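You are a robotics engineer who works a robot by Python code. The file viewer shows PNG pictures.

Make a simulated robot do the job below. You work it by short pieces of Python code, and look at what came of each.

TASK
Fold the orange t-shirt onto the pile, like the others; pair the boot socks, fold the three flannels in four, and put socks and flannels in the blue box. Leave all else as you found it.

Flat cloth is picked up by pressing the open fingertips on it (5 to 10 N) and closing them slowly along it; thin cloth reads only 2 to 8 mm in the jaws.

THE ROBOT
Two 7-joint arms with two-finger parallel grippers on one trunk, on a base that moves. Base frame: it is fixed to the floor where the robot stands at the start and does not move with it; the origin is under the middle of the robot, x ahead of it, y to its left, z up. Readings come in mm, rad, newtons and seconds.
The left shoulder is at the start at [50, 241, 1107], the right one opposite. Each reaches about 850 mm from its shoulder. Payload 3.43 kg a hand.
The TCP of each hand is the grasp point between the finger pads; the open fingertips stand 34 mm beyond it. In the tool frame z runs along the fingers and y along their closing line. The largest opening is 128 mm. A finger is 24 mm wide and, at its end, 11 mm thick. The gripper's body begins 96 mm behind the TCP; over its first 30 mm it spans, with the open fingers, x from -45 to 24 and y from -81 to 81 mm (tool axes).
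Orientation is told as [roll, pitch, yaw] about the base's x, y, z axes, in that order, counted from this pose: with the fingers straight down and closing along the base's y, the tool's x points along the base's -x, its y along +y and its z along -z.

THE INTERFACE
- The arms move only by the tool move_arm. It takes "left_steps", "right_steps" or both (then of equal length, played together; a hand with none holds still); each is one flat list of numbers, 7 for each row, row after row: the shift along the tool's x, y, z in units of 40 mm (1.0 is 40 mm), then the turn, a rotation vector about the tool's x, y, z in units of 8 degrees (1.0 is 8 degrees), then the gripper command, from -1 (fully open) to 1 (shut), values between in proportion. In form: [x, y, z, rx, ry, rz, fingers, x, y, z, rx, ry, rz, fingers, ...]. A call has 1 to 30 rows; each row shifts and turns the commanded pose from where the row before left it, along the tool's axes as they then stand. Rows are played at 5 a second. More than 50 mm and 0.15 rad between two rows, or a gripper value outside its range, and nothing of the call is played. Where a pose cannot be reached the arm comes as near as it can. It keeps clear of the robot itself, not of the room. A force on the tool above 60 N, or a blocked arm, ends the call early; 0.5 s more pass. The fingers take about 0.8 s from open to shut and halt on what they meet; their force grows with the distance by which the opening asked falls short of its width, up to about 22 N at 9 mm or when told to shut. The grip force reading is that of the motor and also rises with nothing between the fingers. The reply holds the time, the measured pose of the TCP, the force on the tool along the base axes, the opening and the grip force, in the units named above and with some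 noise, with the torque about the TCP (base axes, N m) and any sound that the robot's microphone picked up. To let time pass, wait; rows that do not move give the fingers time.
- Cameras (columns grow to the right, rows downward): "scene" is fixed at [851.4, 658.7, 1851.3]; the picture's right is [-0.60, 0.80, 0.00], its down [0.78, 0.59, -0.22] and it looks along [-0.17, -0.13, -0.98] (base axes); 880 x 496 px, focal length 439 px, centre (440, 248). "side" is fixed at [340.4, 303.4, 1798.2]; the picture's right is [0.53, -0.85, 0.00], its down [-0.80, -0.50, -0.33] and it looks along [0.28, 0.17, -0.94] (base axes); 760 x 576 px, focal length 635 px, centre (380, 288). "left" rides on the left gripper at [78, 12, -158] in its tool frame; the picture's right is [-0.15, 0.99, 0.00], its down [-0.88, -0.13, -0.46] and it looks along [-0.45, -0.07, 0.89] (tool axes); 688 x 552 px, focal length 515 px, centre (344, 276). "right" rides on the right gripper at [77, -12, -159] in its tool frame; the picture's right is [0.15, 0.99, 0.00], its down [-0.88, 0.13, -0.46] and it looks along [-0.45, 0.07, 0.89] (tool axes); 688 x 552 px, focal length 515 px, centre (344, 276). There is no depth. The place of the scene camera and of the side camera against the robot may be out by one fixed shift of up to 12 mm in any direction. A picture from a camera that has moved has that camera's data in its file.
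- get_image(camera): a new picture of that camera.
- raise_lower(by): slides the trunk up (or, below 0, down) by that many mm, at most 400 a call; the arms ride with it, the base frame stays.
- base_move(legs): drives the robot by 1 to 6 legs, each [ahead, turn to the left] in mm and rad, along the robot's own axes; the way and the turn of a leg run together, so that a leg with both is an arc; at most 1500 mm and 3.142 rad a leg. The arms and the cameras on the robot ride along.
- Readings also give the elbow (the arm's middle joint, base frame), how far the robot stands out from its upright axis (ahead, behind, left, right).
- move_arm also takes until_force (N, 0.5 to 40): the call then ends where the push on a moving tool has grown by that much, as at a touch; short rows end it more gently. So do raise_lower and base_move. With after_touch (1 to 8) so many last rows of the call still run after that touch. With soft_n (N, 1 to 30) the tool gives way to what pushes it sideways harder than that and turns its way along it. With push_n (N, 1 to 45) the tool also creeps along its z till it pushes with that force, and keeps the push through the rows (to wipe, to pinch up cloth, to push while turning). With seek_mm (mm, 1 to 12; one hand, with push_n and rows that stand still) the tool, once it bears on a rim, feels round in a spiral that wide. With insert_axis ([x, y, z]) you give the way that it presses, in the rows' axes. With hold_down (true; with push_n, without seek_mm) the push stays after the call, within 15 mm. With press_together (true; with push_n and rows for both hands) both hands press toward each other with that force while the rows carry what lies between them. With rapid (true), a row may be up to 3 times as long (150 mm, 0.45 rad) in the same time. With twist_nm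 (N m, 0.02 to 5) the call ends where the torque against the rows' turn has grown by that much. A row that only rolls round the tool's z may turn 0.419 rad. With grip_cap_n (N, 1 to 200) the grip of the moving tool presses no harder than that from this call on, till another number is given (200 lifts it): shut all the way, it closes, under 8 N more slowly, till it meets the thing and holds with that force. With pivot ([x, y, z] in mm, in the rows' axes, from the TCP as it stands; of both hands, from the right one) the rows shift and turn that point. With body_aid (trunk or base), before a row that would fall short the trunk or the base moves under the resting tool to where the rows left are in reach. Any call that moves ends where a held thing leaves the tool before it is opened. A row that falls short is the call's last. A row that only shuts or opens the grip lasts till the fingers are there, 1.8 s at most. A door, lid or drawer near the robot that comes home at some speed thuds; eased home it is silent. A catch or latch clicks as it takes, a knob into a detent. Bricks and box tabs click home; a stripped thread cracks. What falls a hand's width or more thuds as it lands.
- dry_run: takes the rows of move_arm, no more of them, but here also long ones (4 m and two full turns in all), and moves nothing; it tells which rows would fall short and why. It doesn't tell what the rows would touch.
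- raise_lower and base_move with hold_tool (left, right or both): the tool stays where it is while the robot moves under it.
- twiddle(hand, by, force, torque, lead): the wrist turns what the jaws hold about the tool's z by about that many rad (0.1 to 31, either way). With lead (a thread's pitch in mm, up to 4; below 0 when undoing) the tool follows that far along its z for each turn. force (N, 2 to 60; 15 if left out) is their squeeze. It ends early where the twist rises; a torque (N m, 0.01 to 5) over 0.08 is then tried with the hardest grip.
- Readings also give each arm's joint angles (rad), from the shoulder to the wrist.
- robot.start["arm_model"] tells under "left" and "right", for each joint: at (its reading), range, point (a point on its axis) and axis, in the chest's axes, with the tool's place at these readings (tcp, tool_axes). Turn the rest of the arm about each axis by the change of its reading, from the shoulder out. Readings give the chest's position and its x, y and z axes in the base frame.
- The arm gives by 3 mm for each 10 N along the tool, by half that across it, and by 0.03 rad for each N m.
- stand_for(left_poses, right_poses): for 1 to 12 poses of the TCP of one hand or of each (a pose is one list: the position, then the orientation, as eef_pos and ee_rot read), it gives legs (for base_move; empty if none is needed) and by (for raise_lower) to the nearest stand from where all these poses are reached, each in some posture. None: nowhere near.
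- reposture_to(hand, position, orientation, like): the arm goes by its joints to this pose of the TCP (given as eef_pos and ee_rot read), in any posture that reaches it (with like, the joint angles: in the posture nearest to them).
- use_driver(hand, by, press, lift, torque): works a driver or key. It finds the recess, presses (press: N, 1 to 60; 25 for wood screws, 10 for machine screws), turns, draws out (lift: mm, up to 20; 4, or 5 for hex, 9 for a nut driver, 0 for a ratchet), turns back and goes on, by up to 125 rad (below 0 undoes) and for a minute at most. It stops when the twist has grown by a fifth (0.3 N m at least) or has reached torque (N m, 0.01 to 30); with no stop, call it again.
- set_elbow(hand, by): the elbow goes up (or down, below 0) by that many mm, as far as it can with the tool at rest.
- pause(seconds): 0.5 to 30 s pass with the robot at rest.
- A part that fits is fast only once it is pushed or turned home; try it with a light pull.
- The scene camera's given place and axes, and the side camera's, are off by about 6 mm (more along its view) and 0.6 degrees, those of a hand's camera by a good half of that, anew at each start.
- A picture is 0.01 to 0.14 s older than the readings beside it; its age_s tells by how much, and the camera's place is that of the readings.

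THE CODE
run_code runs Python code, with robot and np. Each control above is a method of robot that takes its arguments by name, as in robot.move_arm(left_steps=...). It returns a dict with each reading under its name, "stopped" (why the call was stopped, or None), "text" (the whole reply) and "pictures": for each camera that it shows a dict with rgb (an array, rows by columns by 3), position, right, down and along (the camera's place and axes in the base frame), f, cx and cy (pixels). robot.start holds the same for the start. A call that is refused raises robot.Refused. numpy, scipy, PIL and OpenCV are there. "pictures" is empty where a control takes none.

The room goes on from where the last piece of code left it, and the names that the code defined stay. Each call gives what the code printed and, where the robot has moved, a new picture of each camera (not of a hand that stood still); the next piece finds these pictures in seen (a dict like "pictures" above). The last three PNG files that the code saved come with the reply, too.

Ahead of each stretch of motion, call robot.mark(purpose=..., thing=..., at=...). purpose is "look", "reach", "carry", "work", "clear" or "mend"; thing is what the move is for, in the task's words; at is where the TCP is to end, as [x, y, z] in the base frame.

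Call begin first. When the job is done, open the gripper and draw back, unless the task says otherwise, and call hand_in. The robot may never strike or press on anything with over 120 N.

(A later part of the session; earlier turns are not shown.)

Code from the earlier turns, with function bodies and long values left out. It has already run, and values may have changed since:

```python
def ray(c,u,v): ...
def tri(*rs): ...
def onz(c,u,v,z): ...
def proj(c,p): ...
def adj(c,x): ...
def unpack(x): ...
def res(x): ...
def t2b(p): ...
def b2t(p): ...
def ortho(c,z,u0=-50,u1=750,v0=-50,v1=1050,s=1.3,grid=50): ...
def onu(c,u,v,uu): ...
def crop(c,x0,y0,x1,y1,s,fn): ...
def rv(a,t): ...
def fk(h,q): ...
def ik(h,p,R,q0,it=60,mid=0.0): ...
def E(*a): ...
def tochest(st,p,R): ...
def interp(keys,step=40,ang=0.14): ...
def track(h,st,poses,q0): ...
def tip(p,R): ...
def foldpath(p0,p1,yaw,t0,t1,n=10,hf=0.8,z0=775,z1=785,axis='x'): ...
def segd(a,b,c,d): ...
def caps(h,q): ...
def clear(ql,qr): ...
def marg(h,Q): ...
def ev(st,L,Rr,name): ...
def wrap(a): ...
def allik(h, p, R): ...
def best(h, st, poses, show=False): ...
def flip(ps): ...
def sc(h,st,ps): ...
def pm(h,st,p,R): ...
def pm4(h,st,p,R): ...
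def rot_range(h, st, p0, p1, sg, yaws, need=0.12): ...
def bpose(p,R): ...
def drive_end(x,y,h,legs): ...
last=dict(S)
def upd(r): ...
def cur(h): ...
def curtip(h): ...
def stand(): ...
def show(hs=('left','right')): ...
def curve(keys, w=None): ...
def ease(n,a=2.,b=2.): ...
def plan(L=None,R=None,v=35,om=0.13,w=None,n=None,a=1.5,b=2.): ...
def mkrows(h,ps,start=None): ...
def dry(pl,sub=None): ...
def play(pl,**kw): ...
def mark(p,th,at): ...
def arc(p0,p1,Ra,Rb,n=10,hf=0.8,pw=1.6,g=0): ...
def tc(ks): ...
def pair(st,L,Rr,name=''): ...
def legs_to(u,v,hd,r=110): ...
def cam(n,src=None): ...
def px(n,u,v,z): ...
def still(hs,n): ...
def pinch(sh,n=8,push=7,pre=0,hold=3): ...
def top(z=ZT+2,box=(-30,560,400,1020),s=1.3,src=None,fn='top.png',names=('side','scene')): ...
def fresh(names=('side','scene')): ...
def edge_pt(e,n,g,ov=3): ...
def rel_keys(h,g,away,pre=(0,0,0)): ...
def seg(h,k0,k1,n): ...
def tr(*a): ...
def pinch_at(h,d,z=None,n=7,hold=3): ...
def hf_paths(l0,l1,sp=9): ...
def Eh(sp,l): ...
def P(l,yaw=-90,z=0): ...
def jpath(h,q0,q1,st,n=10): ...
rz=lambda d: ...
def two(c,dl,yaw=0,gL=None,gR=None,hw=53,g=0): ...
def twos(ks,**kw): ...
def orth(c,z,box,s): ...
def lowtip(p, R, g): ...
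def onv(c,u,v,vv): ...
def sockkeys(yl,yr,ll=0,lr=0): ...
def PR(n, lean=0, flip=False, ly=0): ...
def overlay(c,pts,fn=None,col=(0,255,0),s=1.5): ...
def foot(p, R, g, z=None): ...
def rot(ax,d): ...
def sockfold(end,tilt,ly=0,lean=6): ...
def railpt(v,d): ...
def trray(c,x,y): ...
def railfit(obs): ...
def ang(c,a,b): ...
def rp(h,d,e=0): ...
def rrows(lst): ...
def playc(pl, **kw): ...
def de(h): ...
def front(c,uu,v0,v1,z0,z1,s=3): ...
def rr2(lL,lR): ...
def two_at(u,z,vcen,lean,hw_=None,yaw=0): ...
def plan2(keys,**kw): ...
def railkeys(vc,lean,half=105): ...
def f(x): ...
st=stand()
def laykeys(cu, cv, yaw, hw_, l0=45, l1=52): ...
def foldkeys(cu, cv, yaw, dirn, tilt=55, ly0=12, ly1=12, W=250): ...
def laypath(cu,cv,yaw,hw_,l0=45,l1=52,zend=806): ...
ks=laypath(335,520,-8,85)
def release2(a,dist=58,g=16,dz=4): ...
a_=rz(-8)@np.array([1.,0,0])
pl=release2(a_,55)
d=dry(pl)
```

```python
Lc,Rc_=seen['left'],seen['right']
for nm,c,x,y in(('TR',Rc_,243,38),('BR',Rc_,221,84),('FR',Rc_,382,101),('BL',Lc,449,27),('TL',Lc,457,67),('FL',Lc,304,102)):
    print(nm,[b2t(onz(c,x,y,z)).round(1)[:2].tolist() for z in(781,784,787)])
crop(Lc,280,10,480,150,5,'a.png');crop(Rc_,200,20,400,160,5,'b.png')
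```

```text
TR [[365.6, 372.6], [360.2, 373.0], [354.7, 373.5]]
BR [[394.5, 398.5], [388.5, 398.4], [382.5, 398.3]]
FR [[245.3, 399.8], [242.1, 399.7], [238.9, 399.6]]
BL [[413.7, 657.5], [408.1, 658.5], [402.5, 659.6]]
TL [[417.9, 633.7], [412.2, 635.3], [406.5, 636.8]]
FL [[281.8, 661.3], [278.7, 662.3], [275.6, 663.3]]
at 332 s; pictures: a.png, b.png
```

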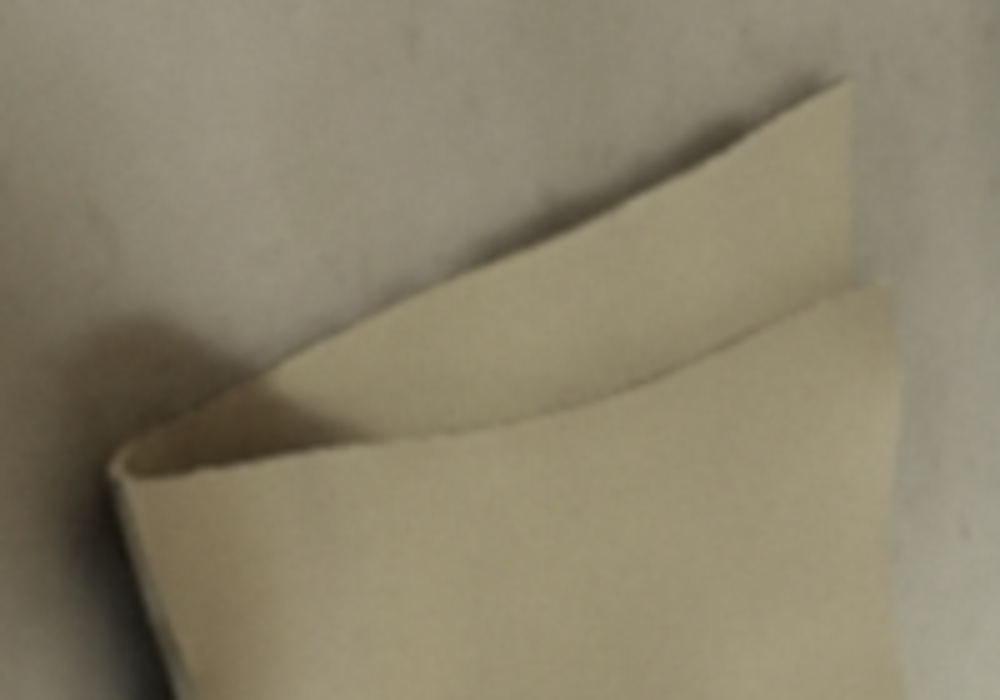

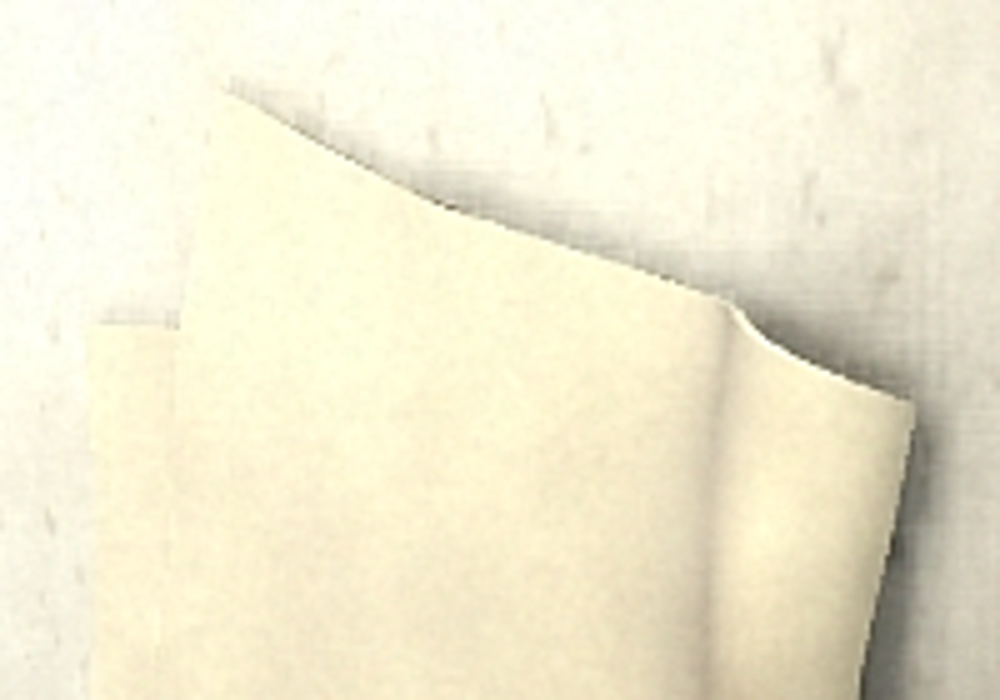

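```python
n_=np.array([.98,-.19,0]);n_/=np.linalg.norm(n_);g=28
Rq=PR(n_[:2],2,True);print(Rq[:,0],curtip('right')[1][:,0])
pq=np.array([365.5,381,0])-n_*(g/2-3)
mark('mend','cream flannel',pq+[0,0,815])
pl=plan(R=[(np.array([300,415,850.]),E('z',80,'y',-25),g),(pq+[-3,0,812],Rq,g),(pq+[0,0,785.5],Rq,g)],v=35,om=.14)
d=dry(pl)
if 'fall short' not in d['text']:
    play(pl);show(['right'])
    S1=fresh(('right',));overlay(S1['right'],foot(pq+[0,0,781],Rq,g),fn='o.png',s=1.5)
```

```text
[-0.19 -0.98  0.  ] [-0.14 -0.99  0.  ]
dry 10 rows: every row is in reach
["right joints allow a turn about the tool's z of: [3.84, -2.094]"]
miss {'right': [0.5, 0.9, 0.0]}
t 333.9 stopped None stand [-196.11  646.77   -1.91 1225.  ]
  right tip [355.16 383.97 785.52] z [-0.03  0.01 -1.  ] x [-0.19 -0.98 -0.  ] F [ 0.75  2.4  -0.9 ] gap 26.5 gf 0.0 q [ 1.26  0.55 -1.58  1.1   1.44 -1.32 -0.86]
at 334 s; pictures: scene, right, side, o.png
```

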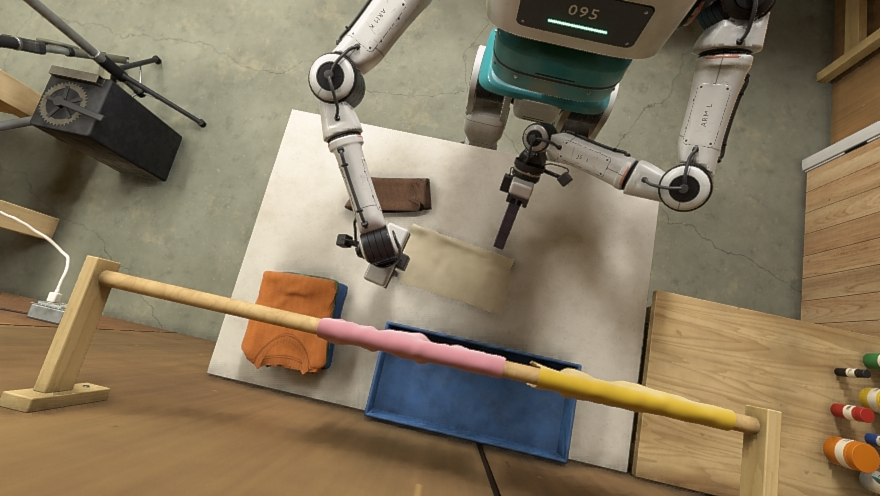

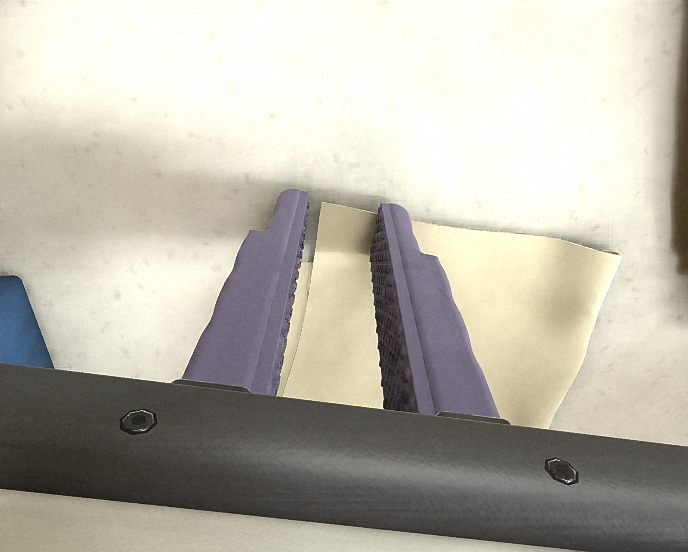

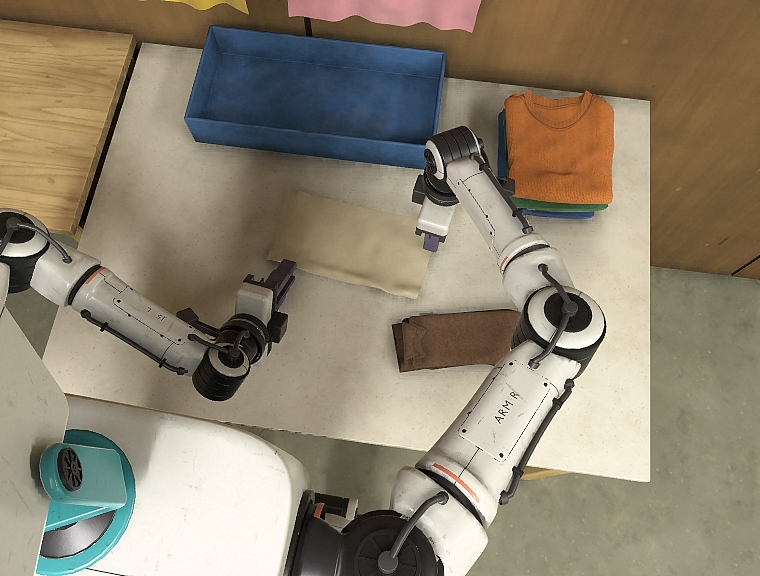

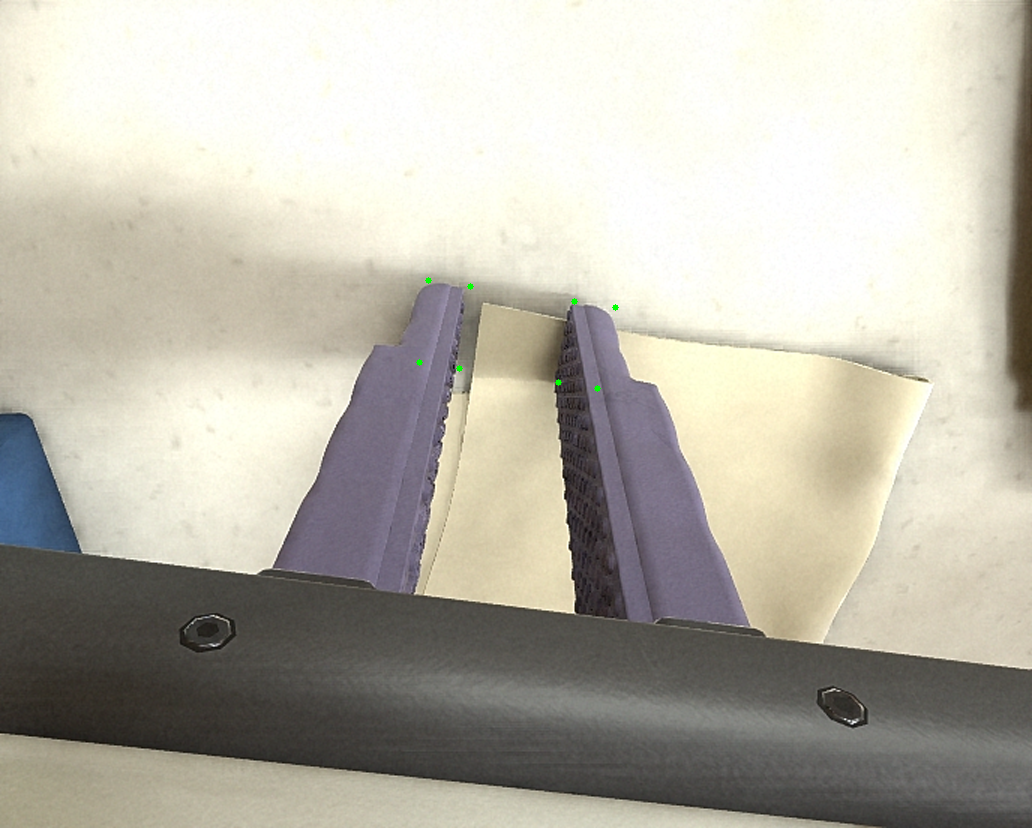

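```python
play(still(['right'],4),push_n=6);show(['right'])
pinch({'right':-n_*11.5},n=6,push=6,hold=2)
p,R=curtip('right');R2=rz(7)@R
if last['right_finger_gap']>0.8:
    pl=plan(R=[(p+[4,1,12],R,0),(p+[18,9,20],rz(4)@R,0),(p+[30,20,17],R2,0)],v=8)
    play(pl);show(['right'])
top(z=783,box=(200,470,330,720),s=2.3,src=fresh(),fn='t0.png')
```

```text
["right joints allow a turn about the tool's z of: [3.84, -2.094]"]
miss {'right': [0.2, -0.1, -4.2]}
t 334.8 stopped None stand [-196.2   646.81   -1.91 1225.2 ]
  right tip [355.4  383.83 781.32] z [-0.03  0.01 -1.  ] x [-0.19 -0.98 -0.01] F [-0.74  1.54  8.  ] gap 26.7 gf 0.7 q [ 1.25  0.54 -1.58  1.08  1.43 -1.31 -0.87]
["right joints allow a turn about the tool's z of: [3.84, -2.094]"]
miss {'right': [2.4, 0.3, 0.4]}
t 336.6 stopped None stand [-196.11  646.77   -1.91 1225.  ]
  right tip [346.47 386.31 781.72] z [-0.03  0.01 -1.  ] x [-0.19 -0.98 -0.01] F [3.37 1.89 4.4 ] gap 2.2 gf 21.5 q [ 1.24  0.57 -1.58  1.15  1.42 -1.31 -0.82]
["right joints allow a turn about the tool's z of: [4.014, -1.92]"]
miss {'right': [-2.8, -0.6, -4.3]}
t 338.7 stopped None stand [-196.11  646.77   -1.91 1225.  ]
  right tip [373.68 405.67 794.42] z [-0.04  0.01 -1.  ] x [-0.07 -1.   -0.  ] F [-1.13  2.37 -1.7 ] gap 2.1 gf 22.7 q [ 1.27  0.45 -1.56  0.98  1.44 -1.35 -0.99]
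at 339 s; pictures: scene, right, side, t0.png
```

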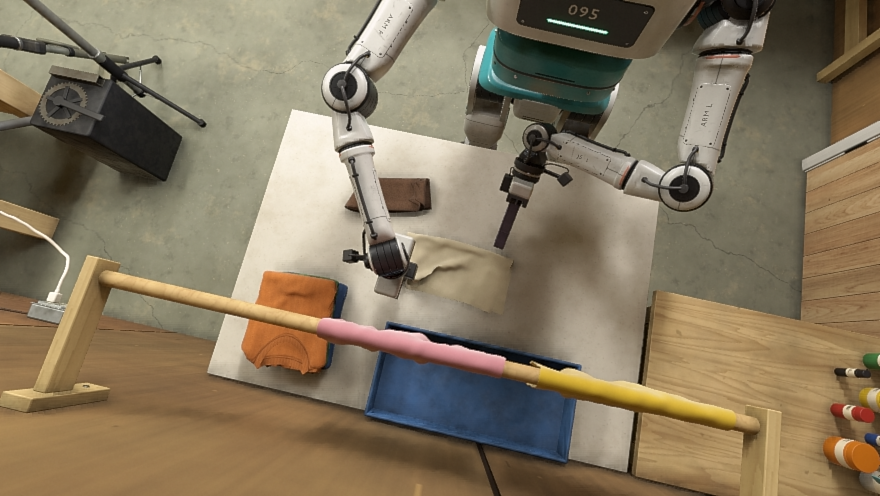

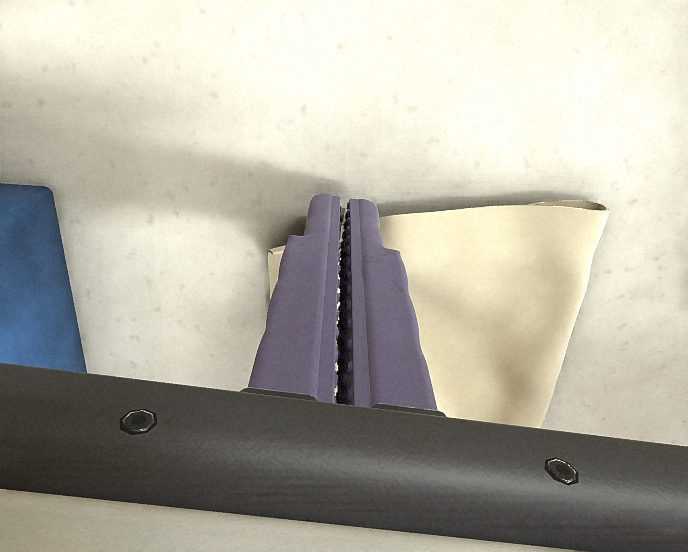

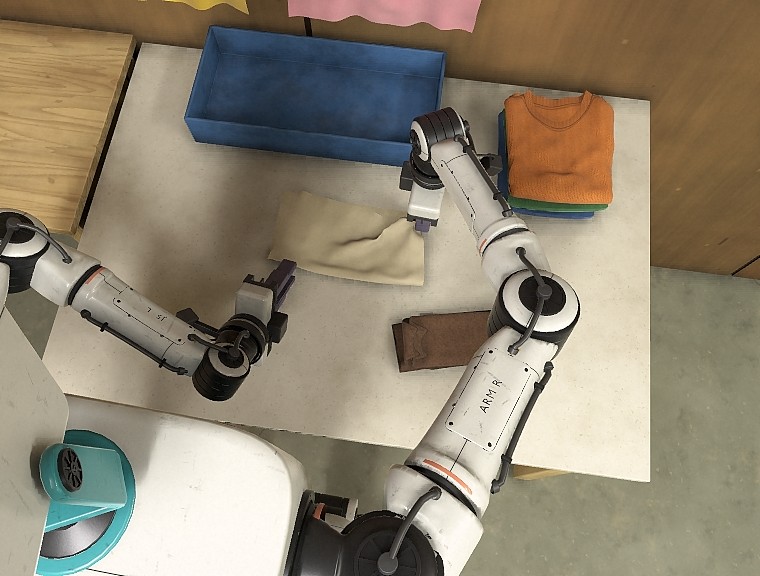

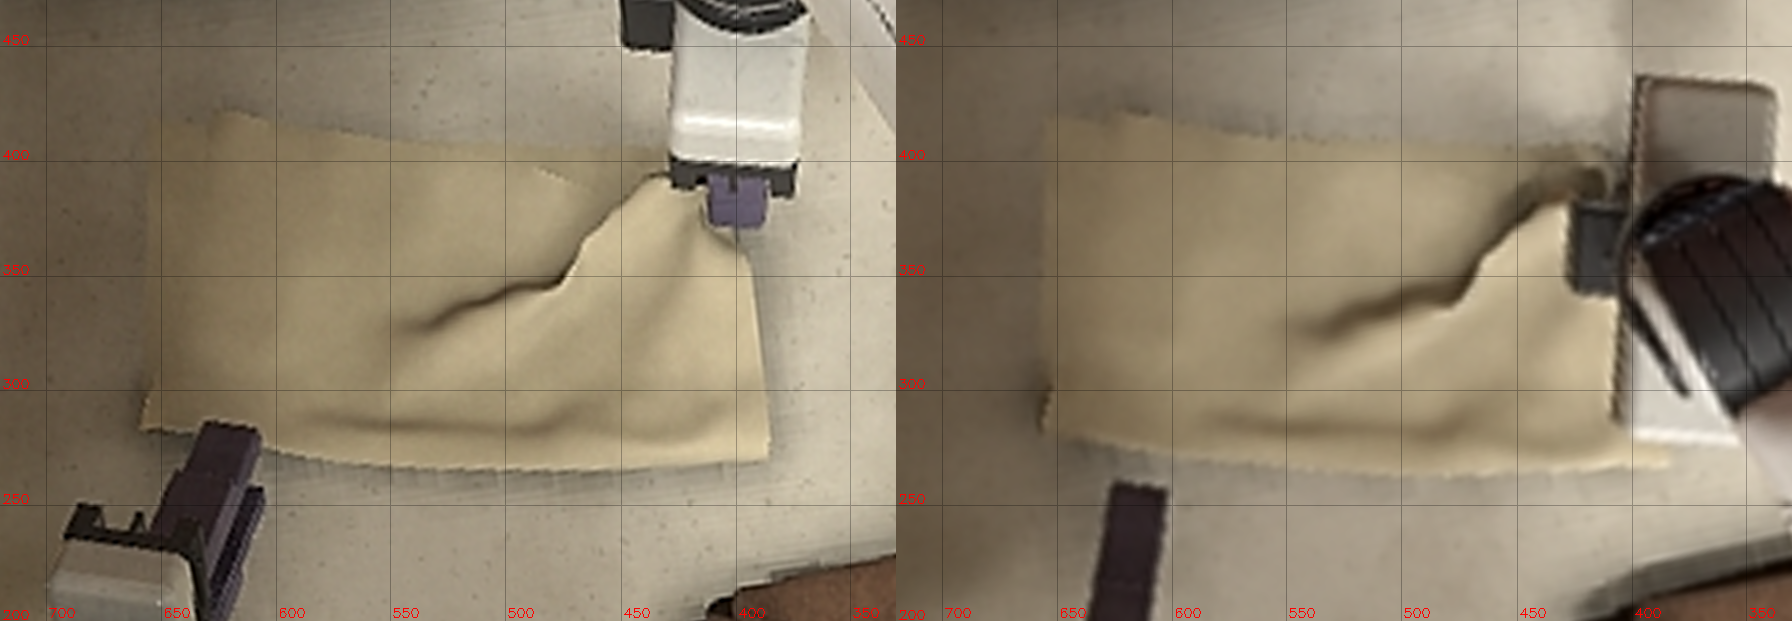

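```python
p,R=curtip('right');R3=rz(-3)@R;n3=rz(4)@n_
q=p+[2,-19,3]
pl=plan(R=[(q,R3,0)],v=6)
pl['right']+=[(q+n3*3,R3,10),(q+n3*8,R3,20),(q+n3*13,R3,30),(q+n3*16+[0,0,2],R3,34)]
play(pl);show(['right'])
top(z=783,box=(200,470,330,720),s=2.3,src=fresh(),fn='t0.png')
```

```text
["right joints allow a turn about the tool's z of: [4.014, -1.92]"]
miss {'right': [0.1, 0.6, -0.1]}
t 341.0 stopped None stand [-196.11  646.77   -1.91 1225.  ]
  right tip [391.67 385.3  799.32] z [-0.04  0.   -1.  ] x [-0.12 -0.99  0.  ] F [ 0.54  1.95 -1.3 ] gap 34.2 gf 0.0 q [ 1.28  0.41 -1.54  0.83  1.45 -1.36 -1.06]
at 341 s; pictures: scene, right, side, t0.png
```

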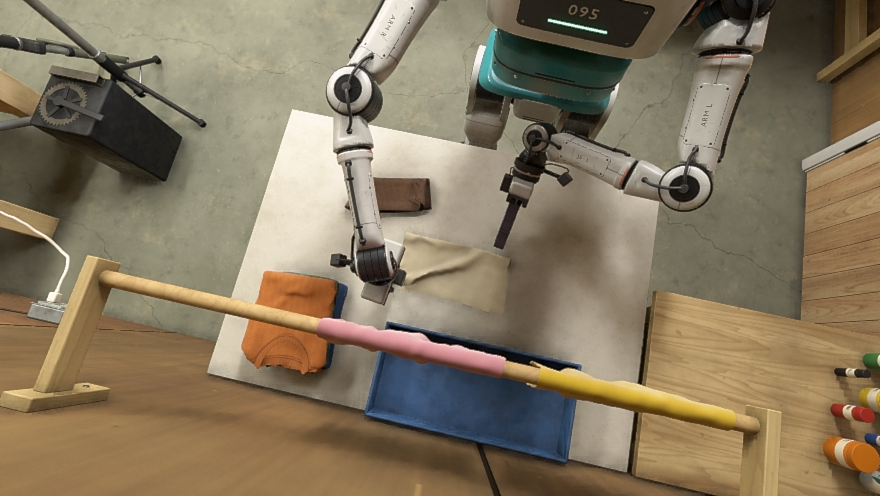

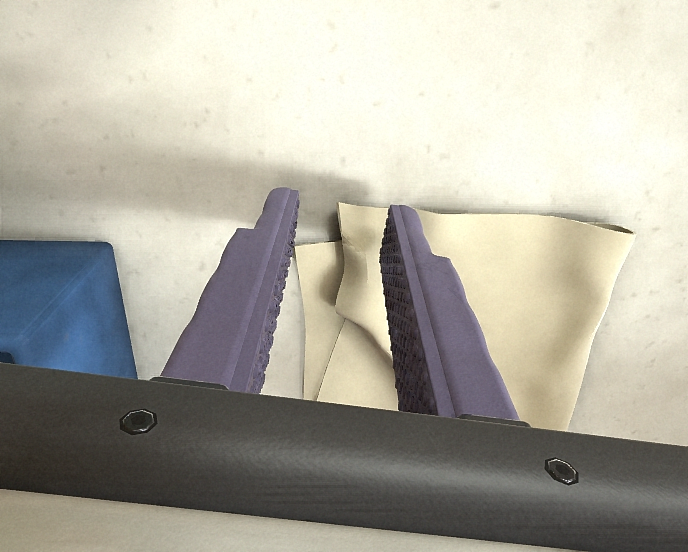

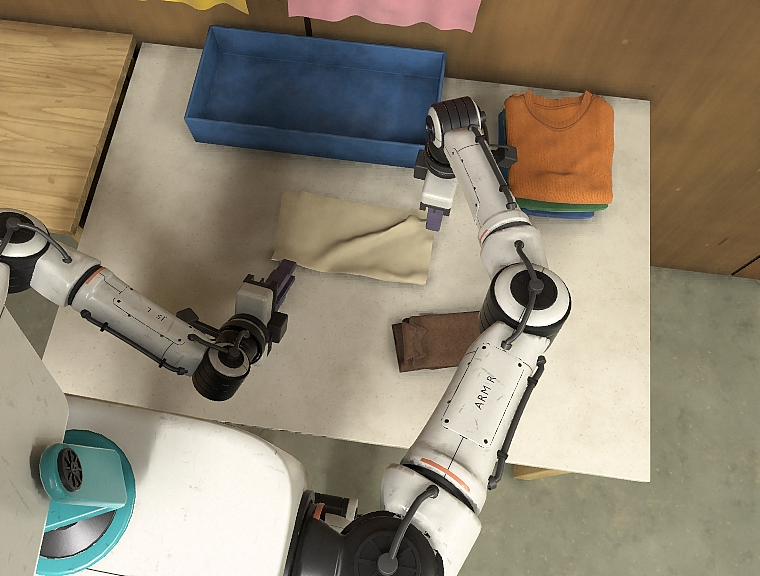

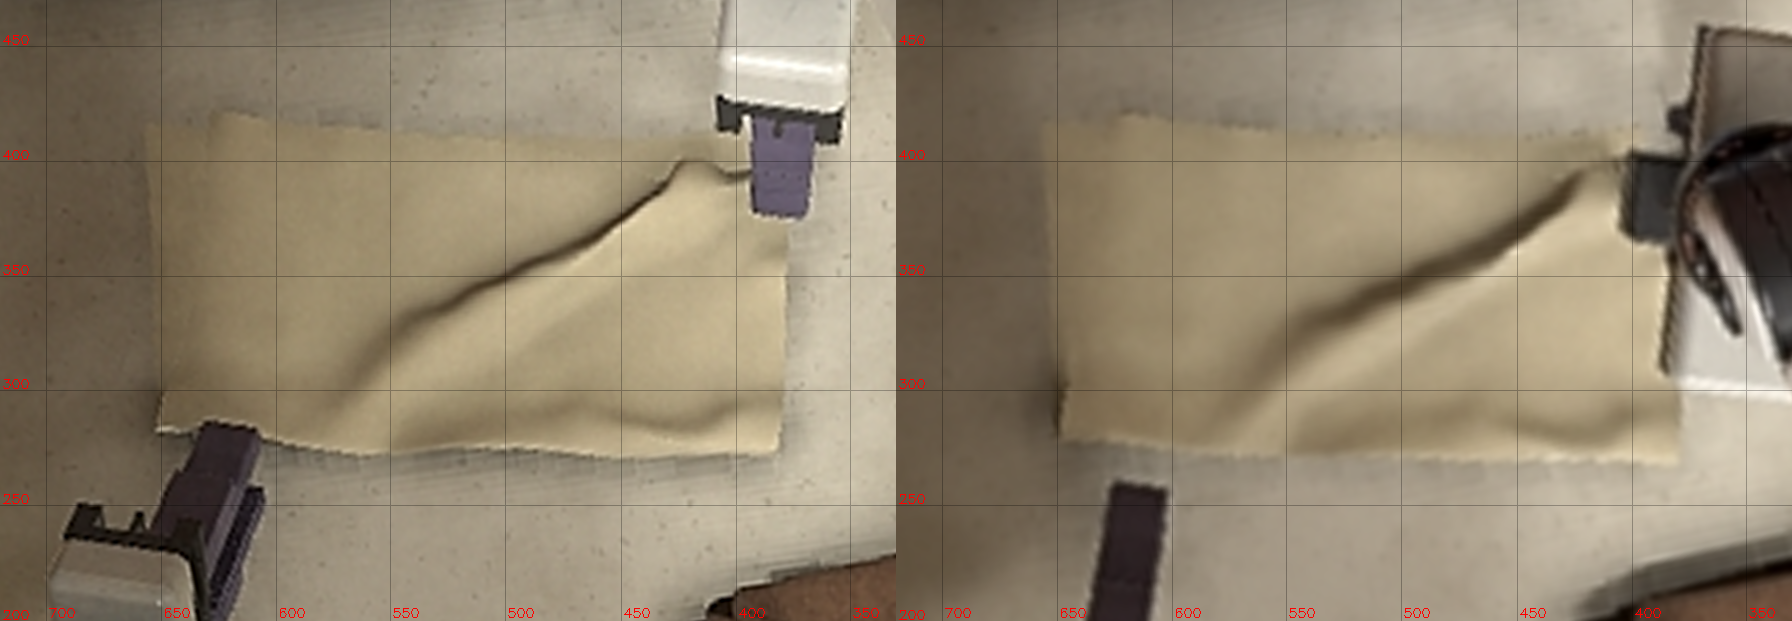

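```python
g=42;nL=np.array([-.04,1,0]);nL/=np.linalg.norm(nL)
Ra=PR(nL[:2],4,False,10);Rb=PR([-.03,1],-55,False,10)
pq=np.array([352,656.5,0])-nL*(g/2-3)
p0=pq-nL*18+[0,0,784];p1=np.array([345,419,804.])
print(sc('right',stand(),tc(arc(p0,p1,Ra,Rb,n=10,hf=.8)+[(p1+[0,-55,5],Rb,16)])))
pr_,Rr_=curtip('right');pl_,Rl_=curtip('left')
pl=plan(L=[(pl_+[5,40,60],Rl_,30),(np.array([330,900,1060.]),P(50,-90),50)],
        R=[(pr_+[-5,15,30],Rr_,36),(pq+[0,-45,835],PR(nL[:2],2,False,10),g),(pq+[0,0,797],Ra,g)],v=42,om=.14)
d=dry(pl)
QL,eL=track('left',stand(),tc(pl['left']),last['left_joint angles']);QR,eR=track('right',stand(),tc(pl['right']),last['right_joint angles'])
cl=[round(clear(a,b)) for a,b in zip(QL,QR)];print(cl)
mark('reach','cream flannel',pq+[0,0,817])
if 'fall short' not in d['text'] and min(cl)>30:
    play(pl);show()
    S1=fresh(('right',));overlay(S1['right'],foot(pq+[0,0,782],Ra,g),fn='o.png',s=1.5)
```

```text
[0.38, -0.43, -0.43, 0.38]
dry 15 rows: every row is in reach
[205, 200, 190, 174, 161, 149, 141, 134, 131, 130, 132, 136, 144, 157, 162]
["left joints allow a turn about the tool's z of: [2.967, -3.316]", "right joints allow a turn about the tool's z of: [2.443, -4.014]"]
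miss {'left': [1.0, 0.1, 0.1], 'right': [-0.3, -0.7, 0.7]}
t 344.5 stopped None stand [-196.11  646.77   -1.91 1225.9 ]
  left tip [ 331.    900.1  1060.05] z [ 0.77 -0.   -0.64] x [ 0.  1. -0.] F [ 2.73 -0.02 -0.4 ] gap 49.4 gf 0.0 q [ 1.68  1.25 -1.66  2.4   0.77 -1.26 -0.24]
  right tip [352.4  637.81 797.71] z [ 0.18 -0.07 -0.98] x [-0.98 -0.04 -0.18] F [1.97 0.98 0.  ] gap 43.1 gf 0.0 q [ 1.23  0.02 -1.58  1.07  1.08 -1.37  1.05]
at 344 s; pictures: scene, right, left, side, o.png
```

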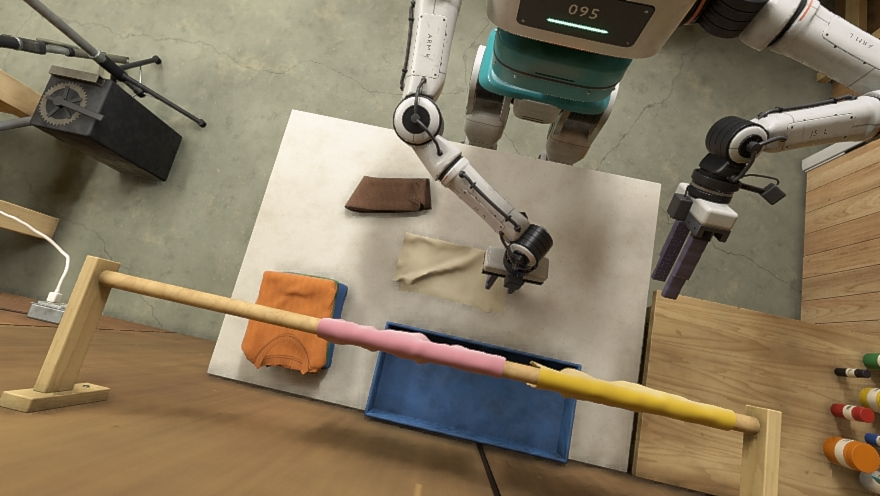

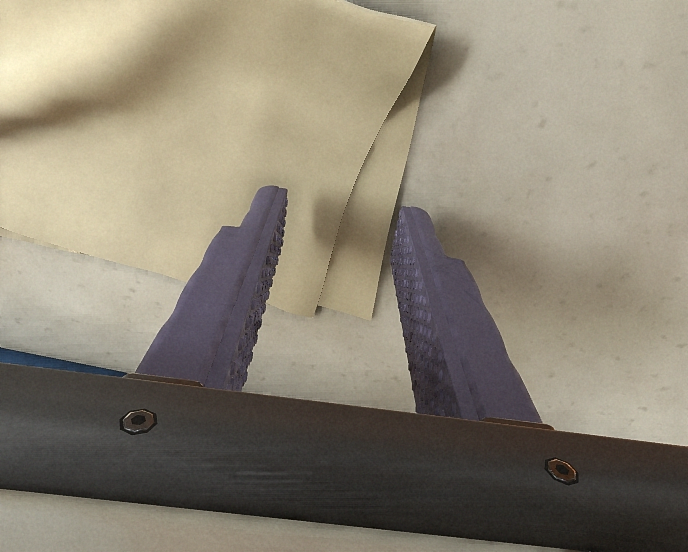

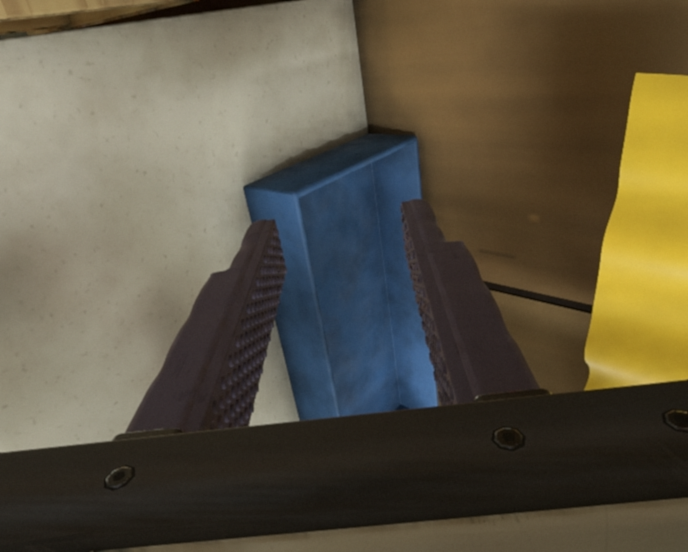

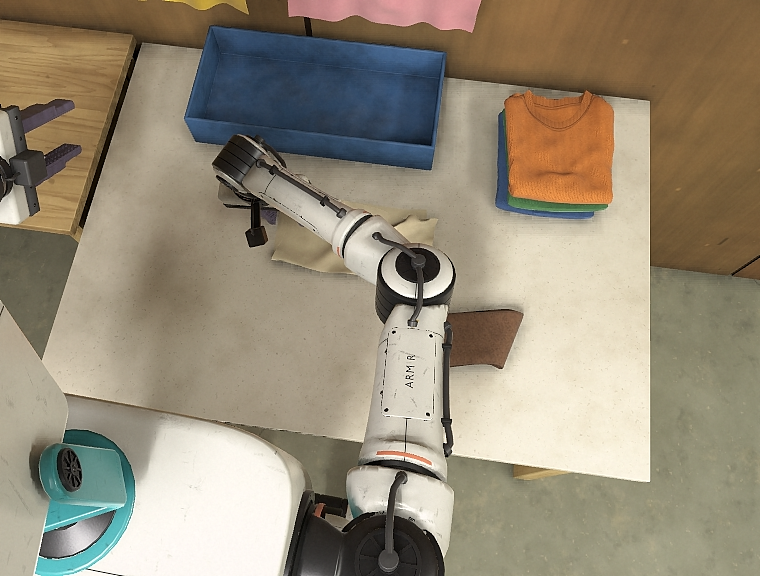

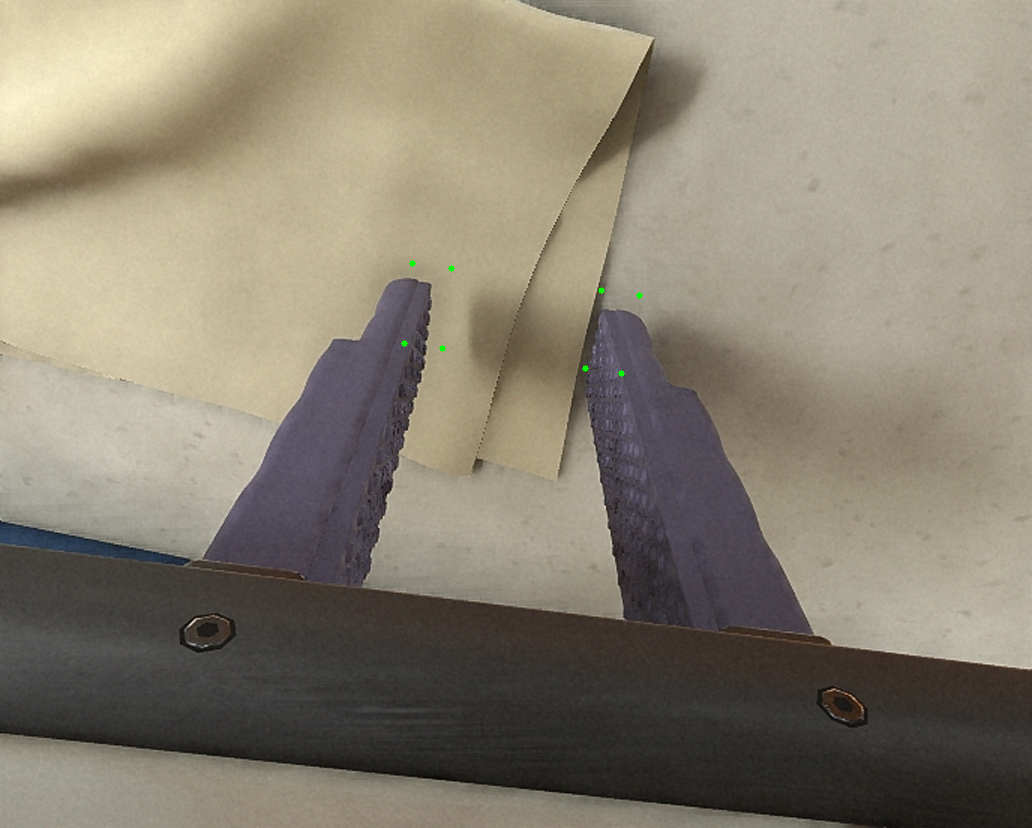

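```python
g=48;pq=np.array([353,636.8,0])
play(plan(R=[(pq+[0,0,789],Ra,g)],v=5))
play(still(['right'],5),push_n=7);show(['right'])
pinch({'right':-nL*21.5},n=9,hold=2)
```

```text
["right joints allow a turn about the tool's z of: [2.443, -4.014]"]
miss {'right': [0.5, 0.3, 0.2]}
["right joints allow a turn about the tool's z of: [2.443, -4.014]"]
miss {'right': [0.5, 0.2, -4.7]}
t 346.6 stopped None stand [-196.2   646.81   -1.91 1226.  ]
  right tip [354.03 637.32 784.49] z [ 0.17 -0.06 -0.98] x [-0.98 -0.04 -0.17] F [-2.98  0.68  7.2 ] gap 47.6 gf 0.0 q [ 1.2   0.   -1.58  1.03  1.07 -1.34  1.03]
["right joints allow a turn about the tool's z of: [2.443, -4.014]"]
miss {'right': [1.9, 1.6, -0.8]}
t 349.0 stopped None stand [-196.11  646.77   -1.91 1225.9 ]
  right tip [356.78 617.47 783.66] z [ 0.18 -0.07 -0.98] x [-0.98 -0.04 -0.18] F [-0.08  3.    7.  ] gap 8.4 gf 7.2 q [ 1.2   0.07 -1.58  1.09  1.06 -1.34  1.03]
at 349 s; pictures: scene, right, side
```

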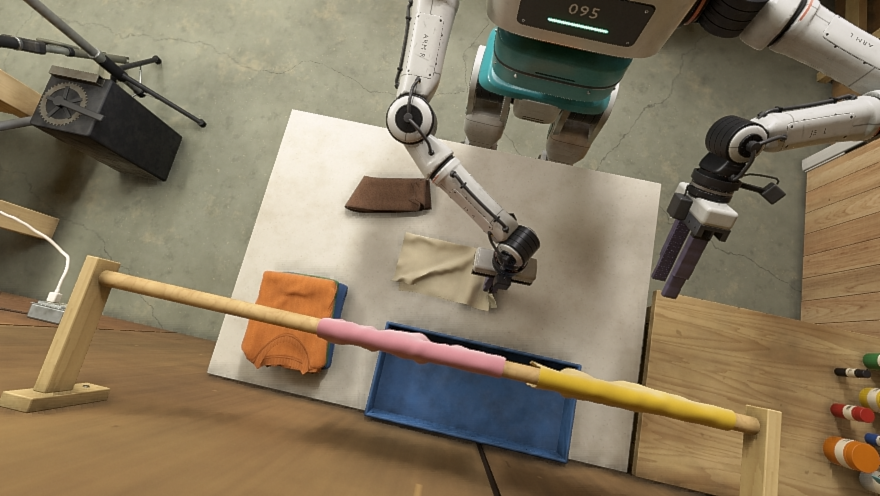

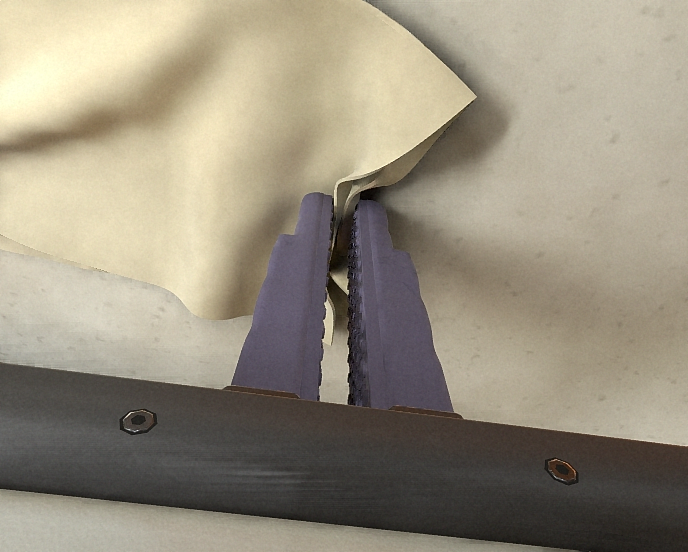

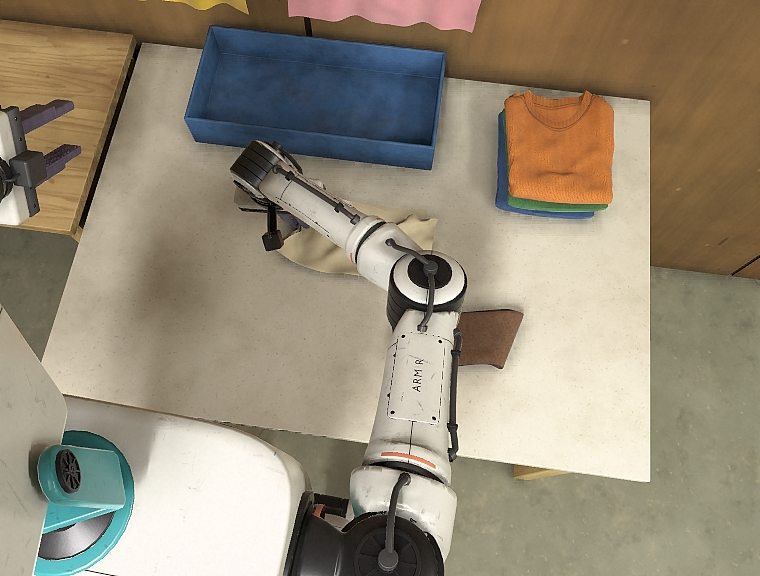

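```python
p0,Rn=curtip('right');p1=np.array([349,426,806.])
ks=arc(p0,p1,Rn,Rb,n=12,hf=0.85)
mark('work','cream flannel',p1+[0,-28,19])
full=plan(R=ks[1:],v=20);d=dry(full)
n=len(full['right']);k=int(n*0.6)
if 'fall short' not in d['text']:
    play({'right':full['right'][:k]});show(['right'])
```

```text
dry 16 rows: every row is in reach
["right joints allow a turn about the tool's z of: [2.443, -3.491]"]
miss {'right': [-0.1, -1.6, -5.0]}
t 351.9 stopped None stand [-196.11  646.77   -1.91 1226.3 ]
  right tip [352.24 506.63 869.13] z [ 0.14  0.5  -0.86] x [-0.98 -0.03 -0.17] F [-0.3   1.78  0.3 ] gap 2.9 gf 22.1 q [ 1.09  0.72 -1.23  1.45  1.57 -1.12  0.47]
at 352 s; pictures: scene, right, side
```

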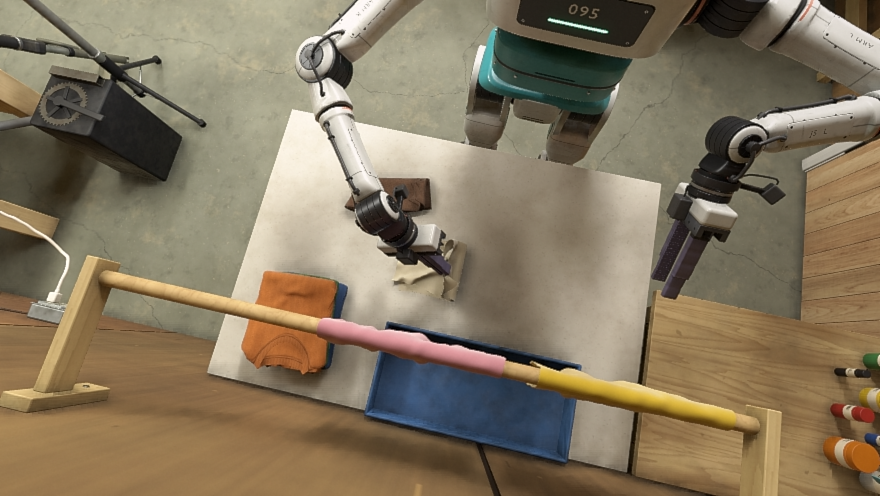

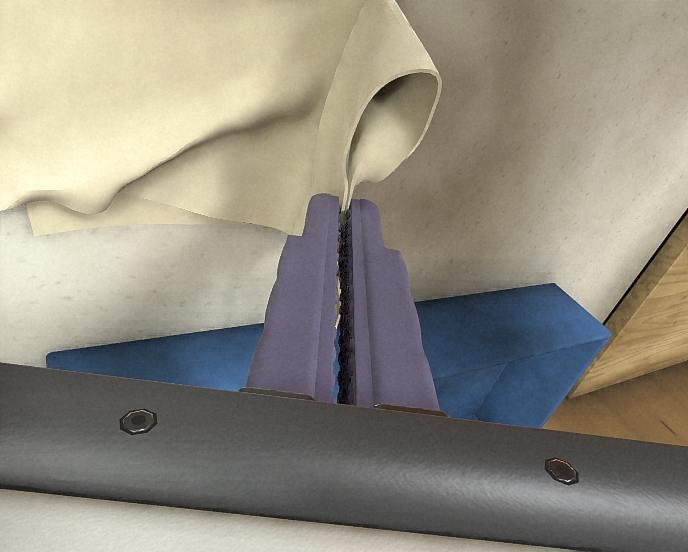

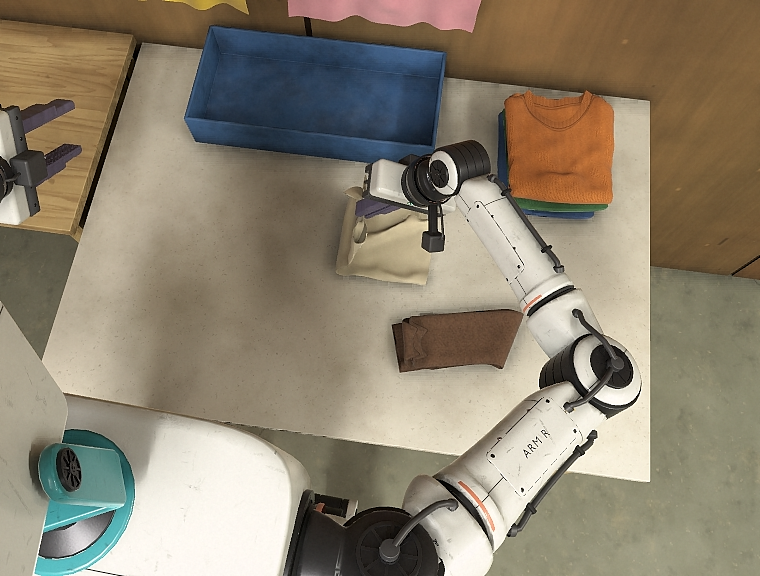

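```python
rest=[(p+[0,0,4*(1-i/6)],R,g_) for i,(p,R,g_) in enumerate(full['right'][k:])]
play({'right':rest});show(['right'])
top(z=788,box=(230,470,330,600),s=3.2,src=fresh(),fn='t0.png')
```

```text
["right joints allow a turn about the tool's z of: [3.491, -2.618]"]
miss {'right': [0.6, -0.7, 0.9]}
t 354.5 stopped None stand [-196.11  646.77   -1.91 1226.3 ]
  right tip [349.58 425.3  806.87] z [ 0.08  0.81 -0.57] x [-0.98 -0.03 -0.17] F [ 0.19  1.89 -1.3 ] gap 2.9 gf 21.9 q [ 0.85  0.63 -0.96  0.74  2.08 -1.33 -0.44]
at 355 s; pictures: scene, right, side, t0.png
```

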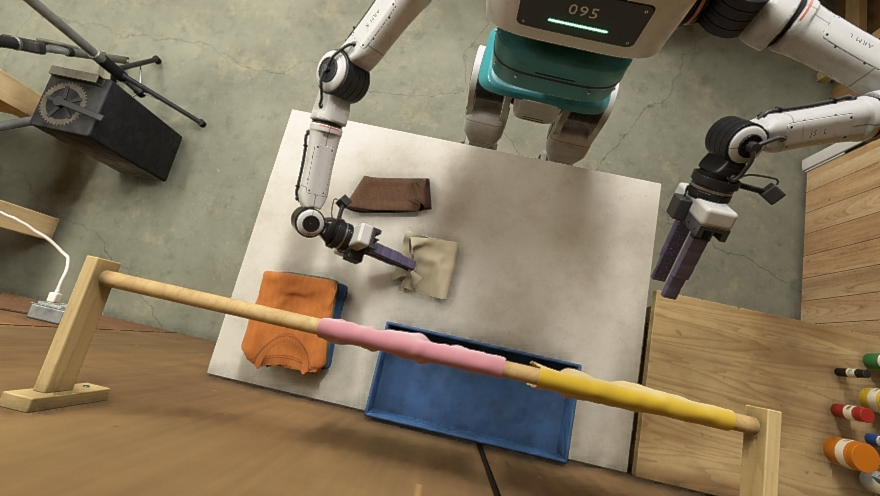

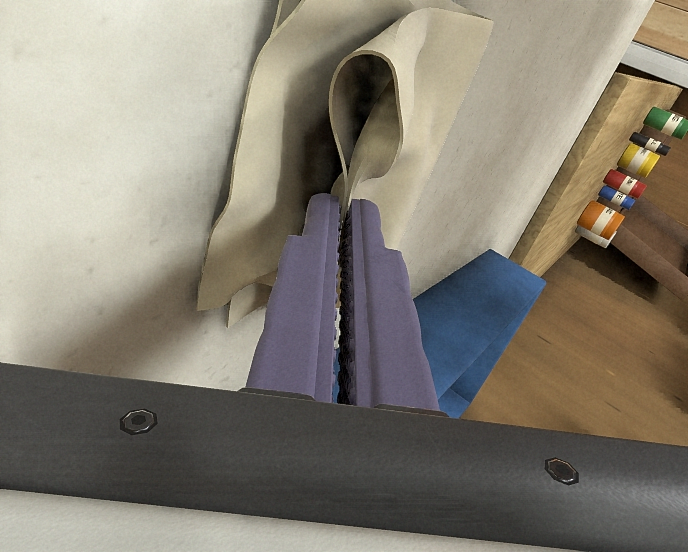

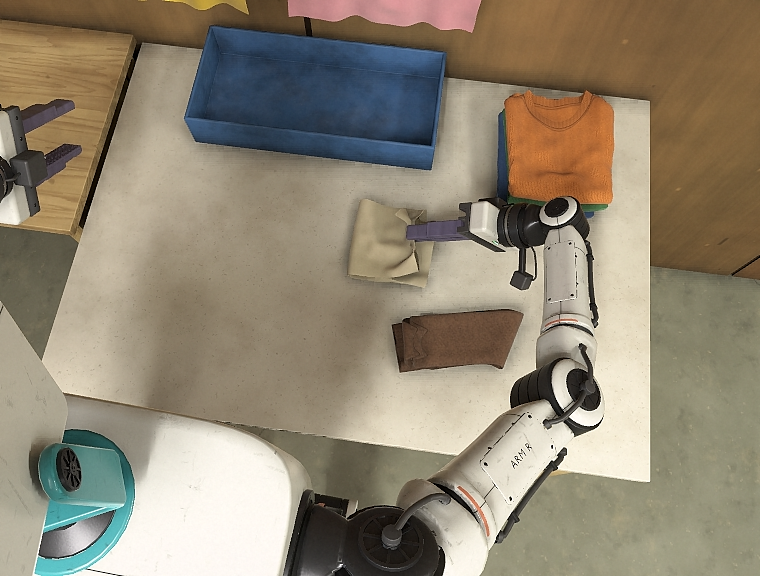

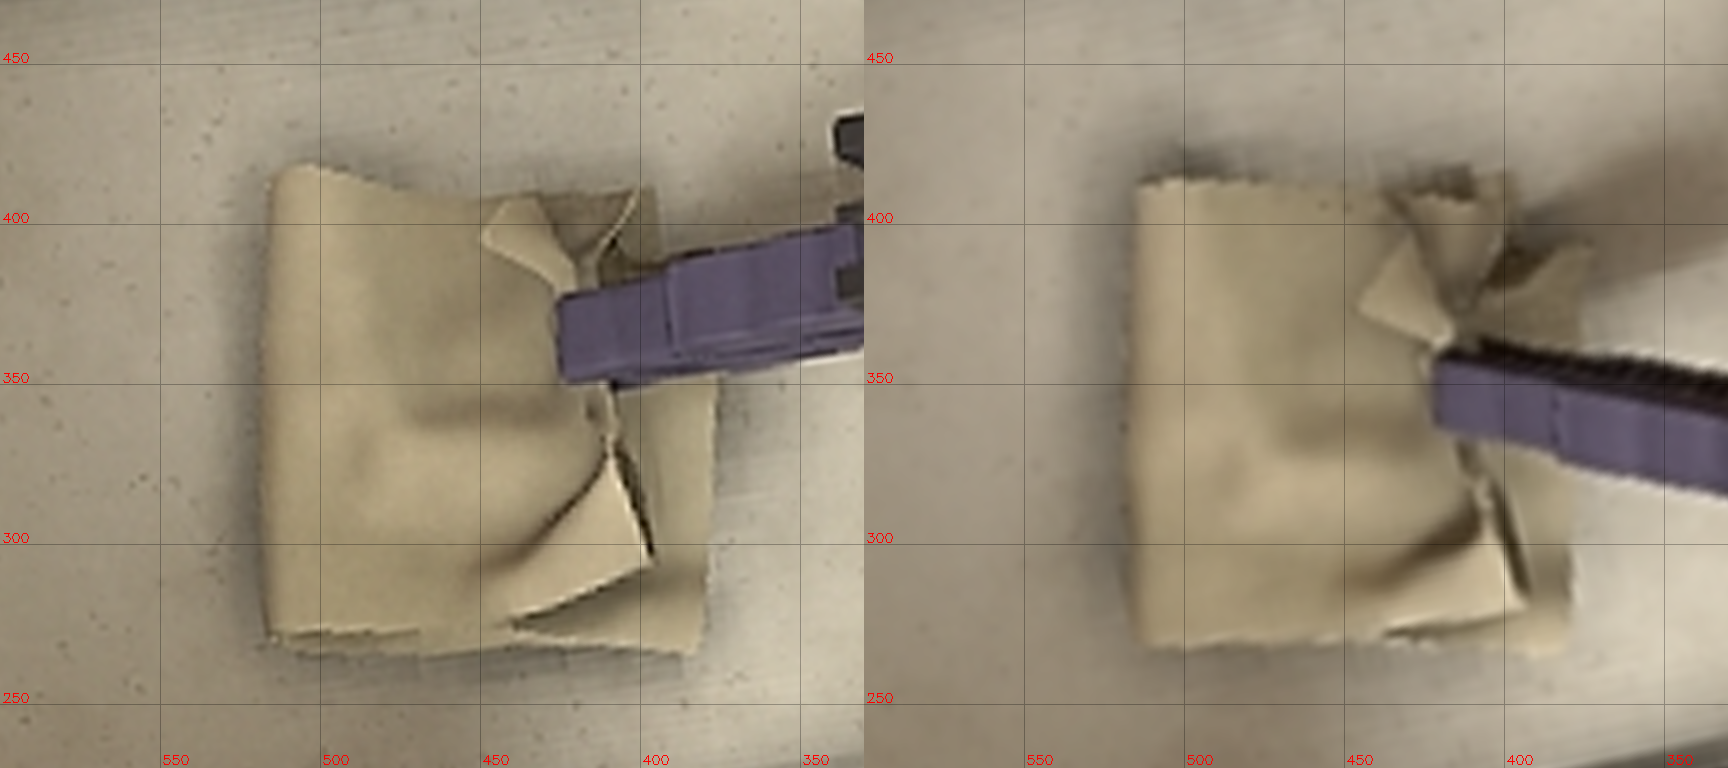

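```python
def release1(h,b,dist=58,g=16,dz=3):
    p,R=curtip(h);b=np.array(b,float)
    return {h:[(p+[0,0,1],R,g),(p+[0,0,2],R,g),(p+b*3+[0,0,2],R,g)]+[(p+b*(3+(dist-3)*s)+[0,0,2+dz*s],R,g) for s in(.12,.3,.5,.7,.88,1)]}
pl=release1('right',[0,-1,0],62,dz=0);mark('clear','cream flannel',pl['right'][-1][0]+[0,-28,19])
d=dry(pl)
if 'fall short' not in d['text']: play(pl);show(['right'])
top(z=788,box=(230,470,330,600),s=3.2,src=fresh(),fn='t0.png')
```

```text
dry 9 rows: every row is in reach
["right joints allow a turn about the tool's z of: [3.665, -2.269]"]
miss {'right': [-0.6, 0.3, -0.3]}
t 356.8 stopped None stand [-196.11  646.77   -1.91 1226.3 ]
  right tip [349.   363.64 808.61] z [ 0.08  0.82 -0.57] x [-0.98 -0.03 -0.17] F [ 1.53  2.93 -0.2 ] gap 16.0 gf 0.1 q [ 0.95  0.57 -0.93  0.38  2.06 -1.52 -0.64]
at 357 s; pictures: scene, right, side, t0.png
```

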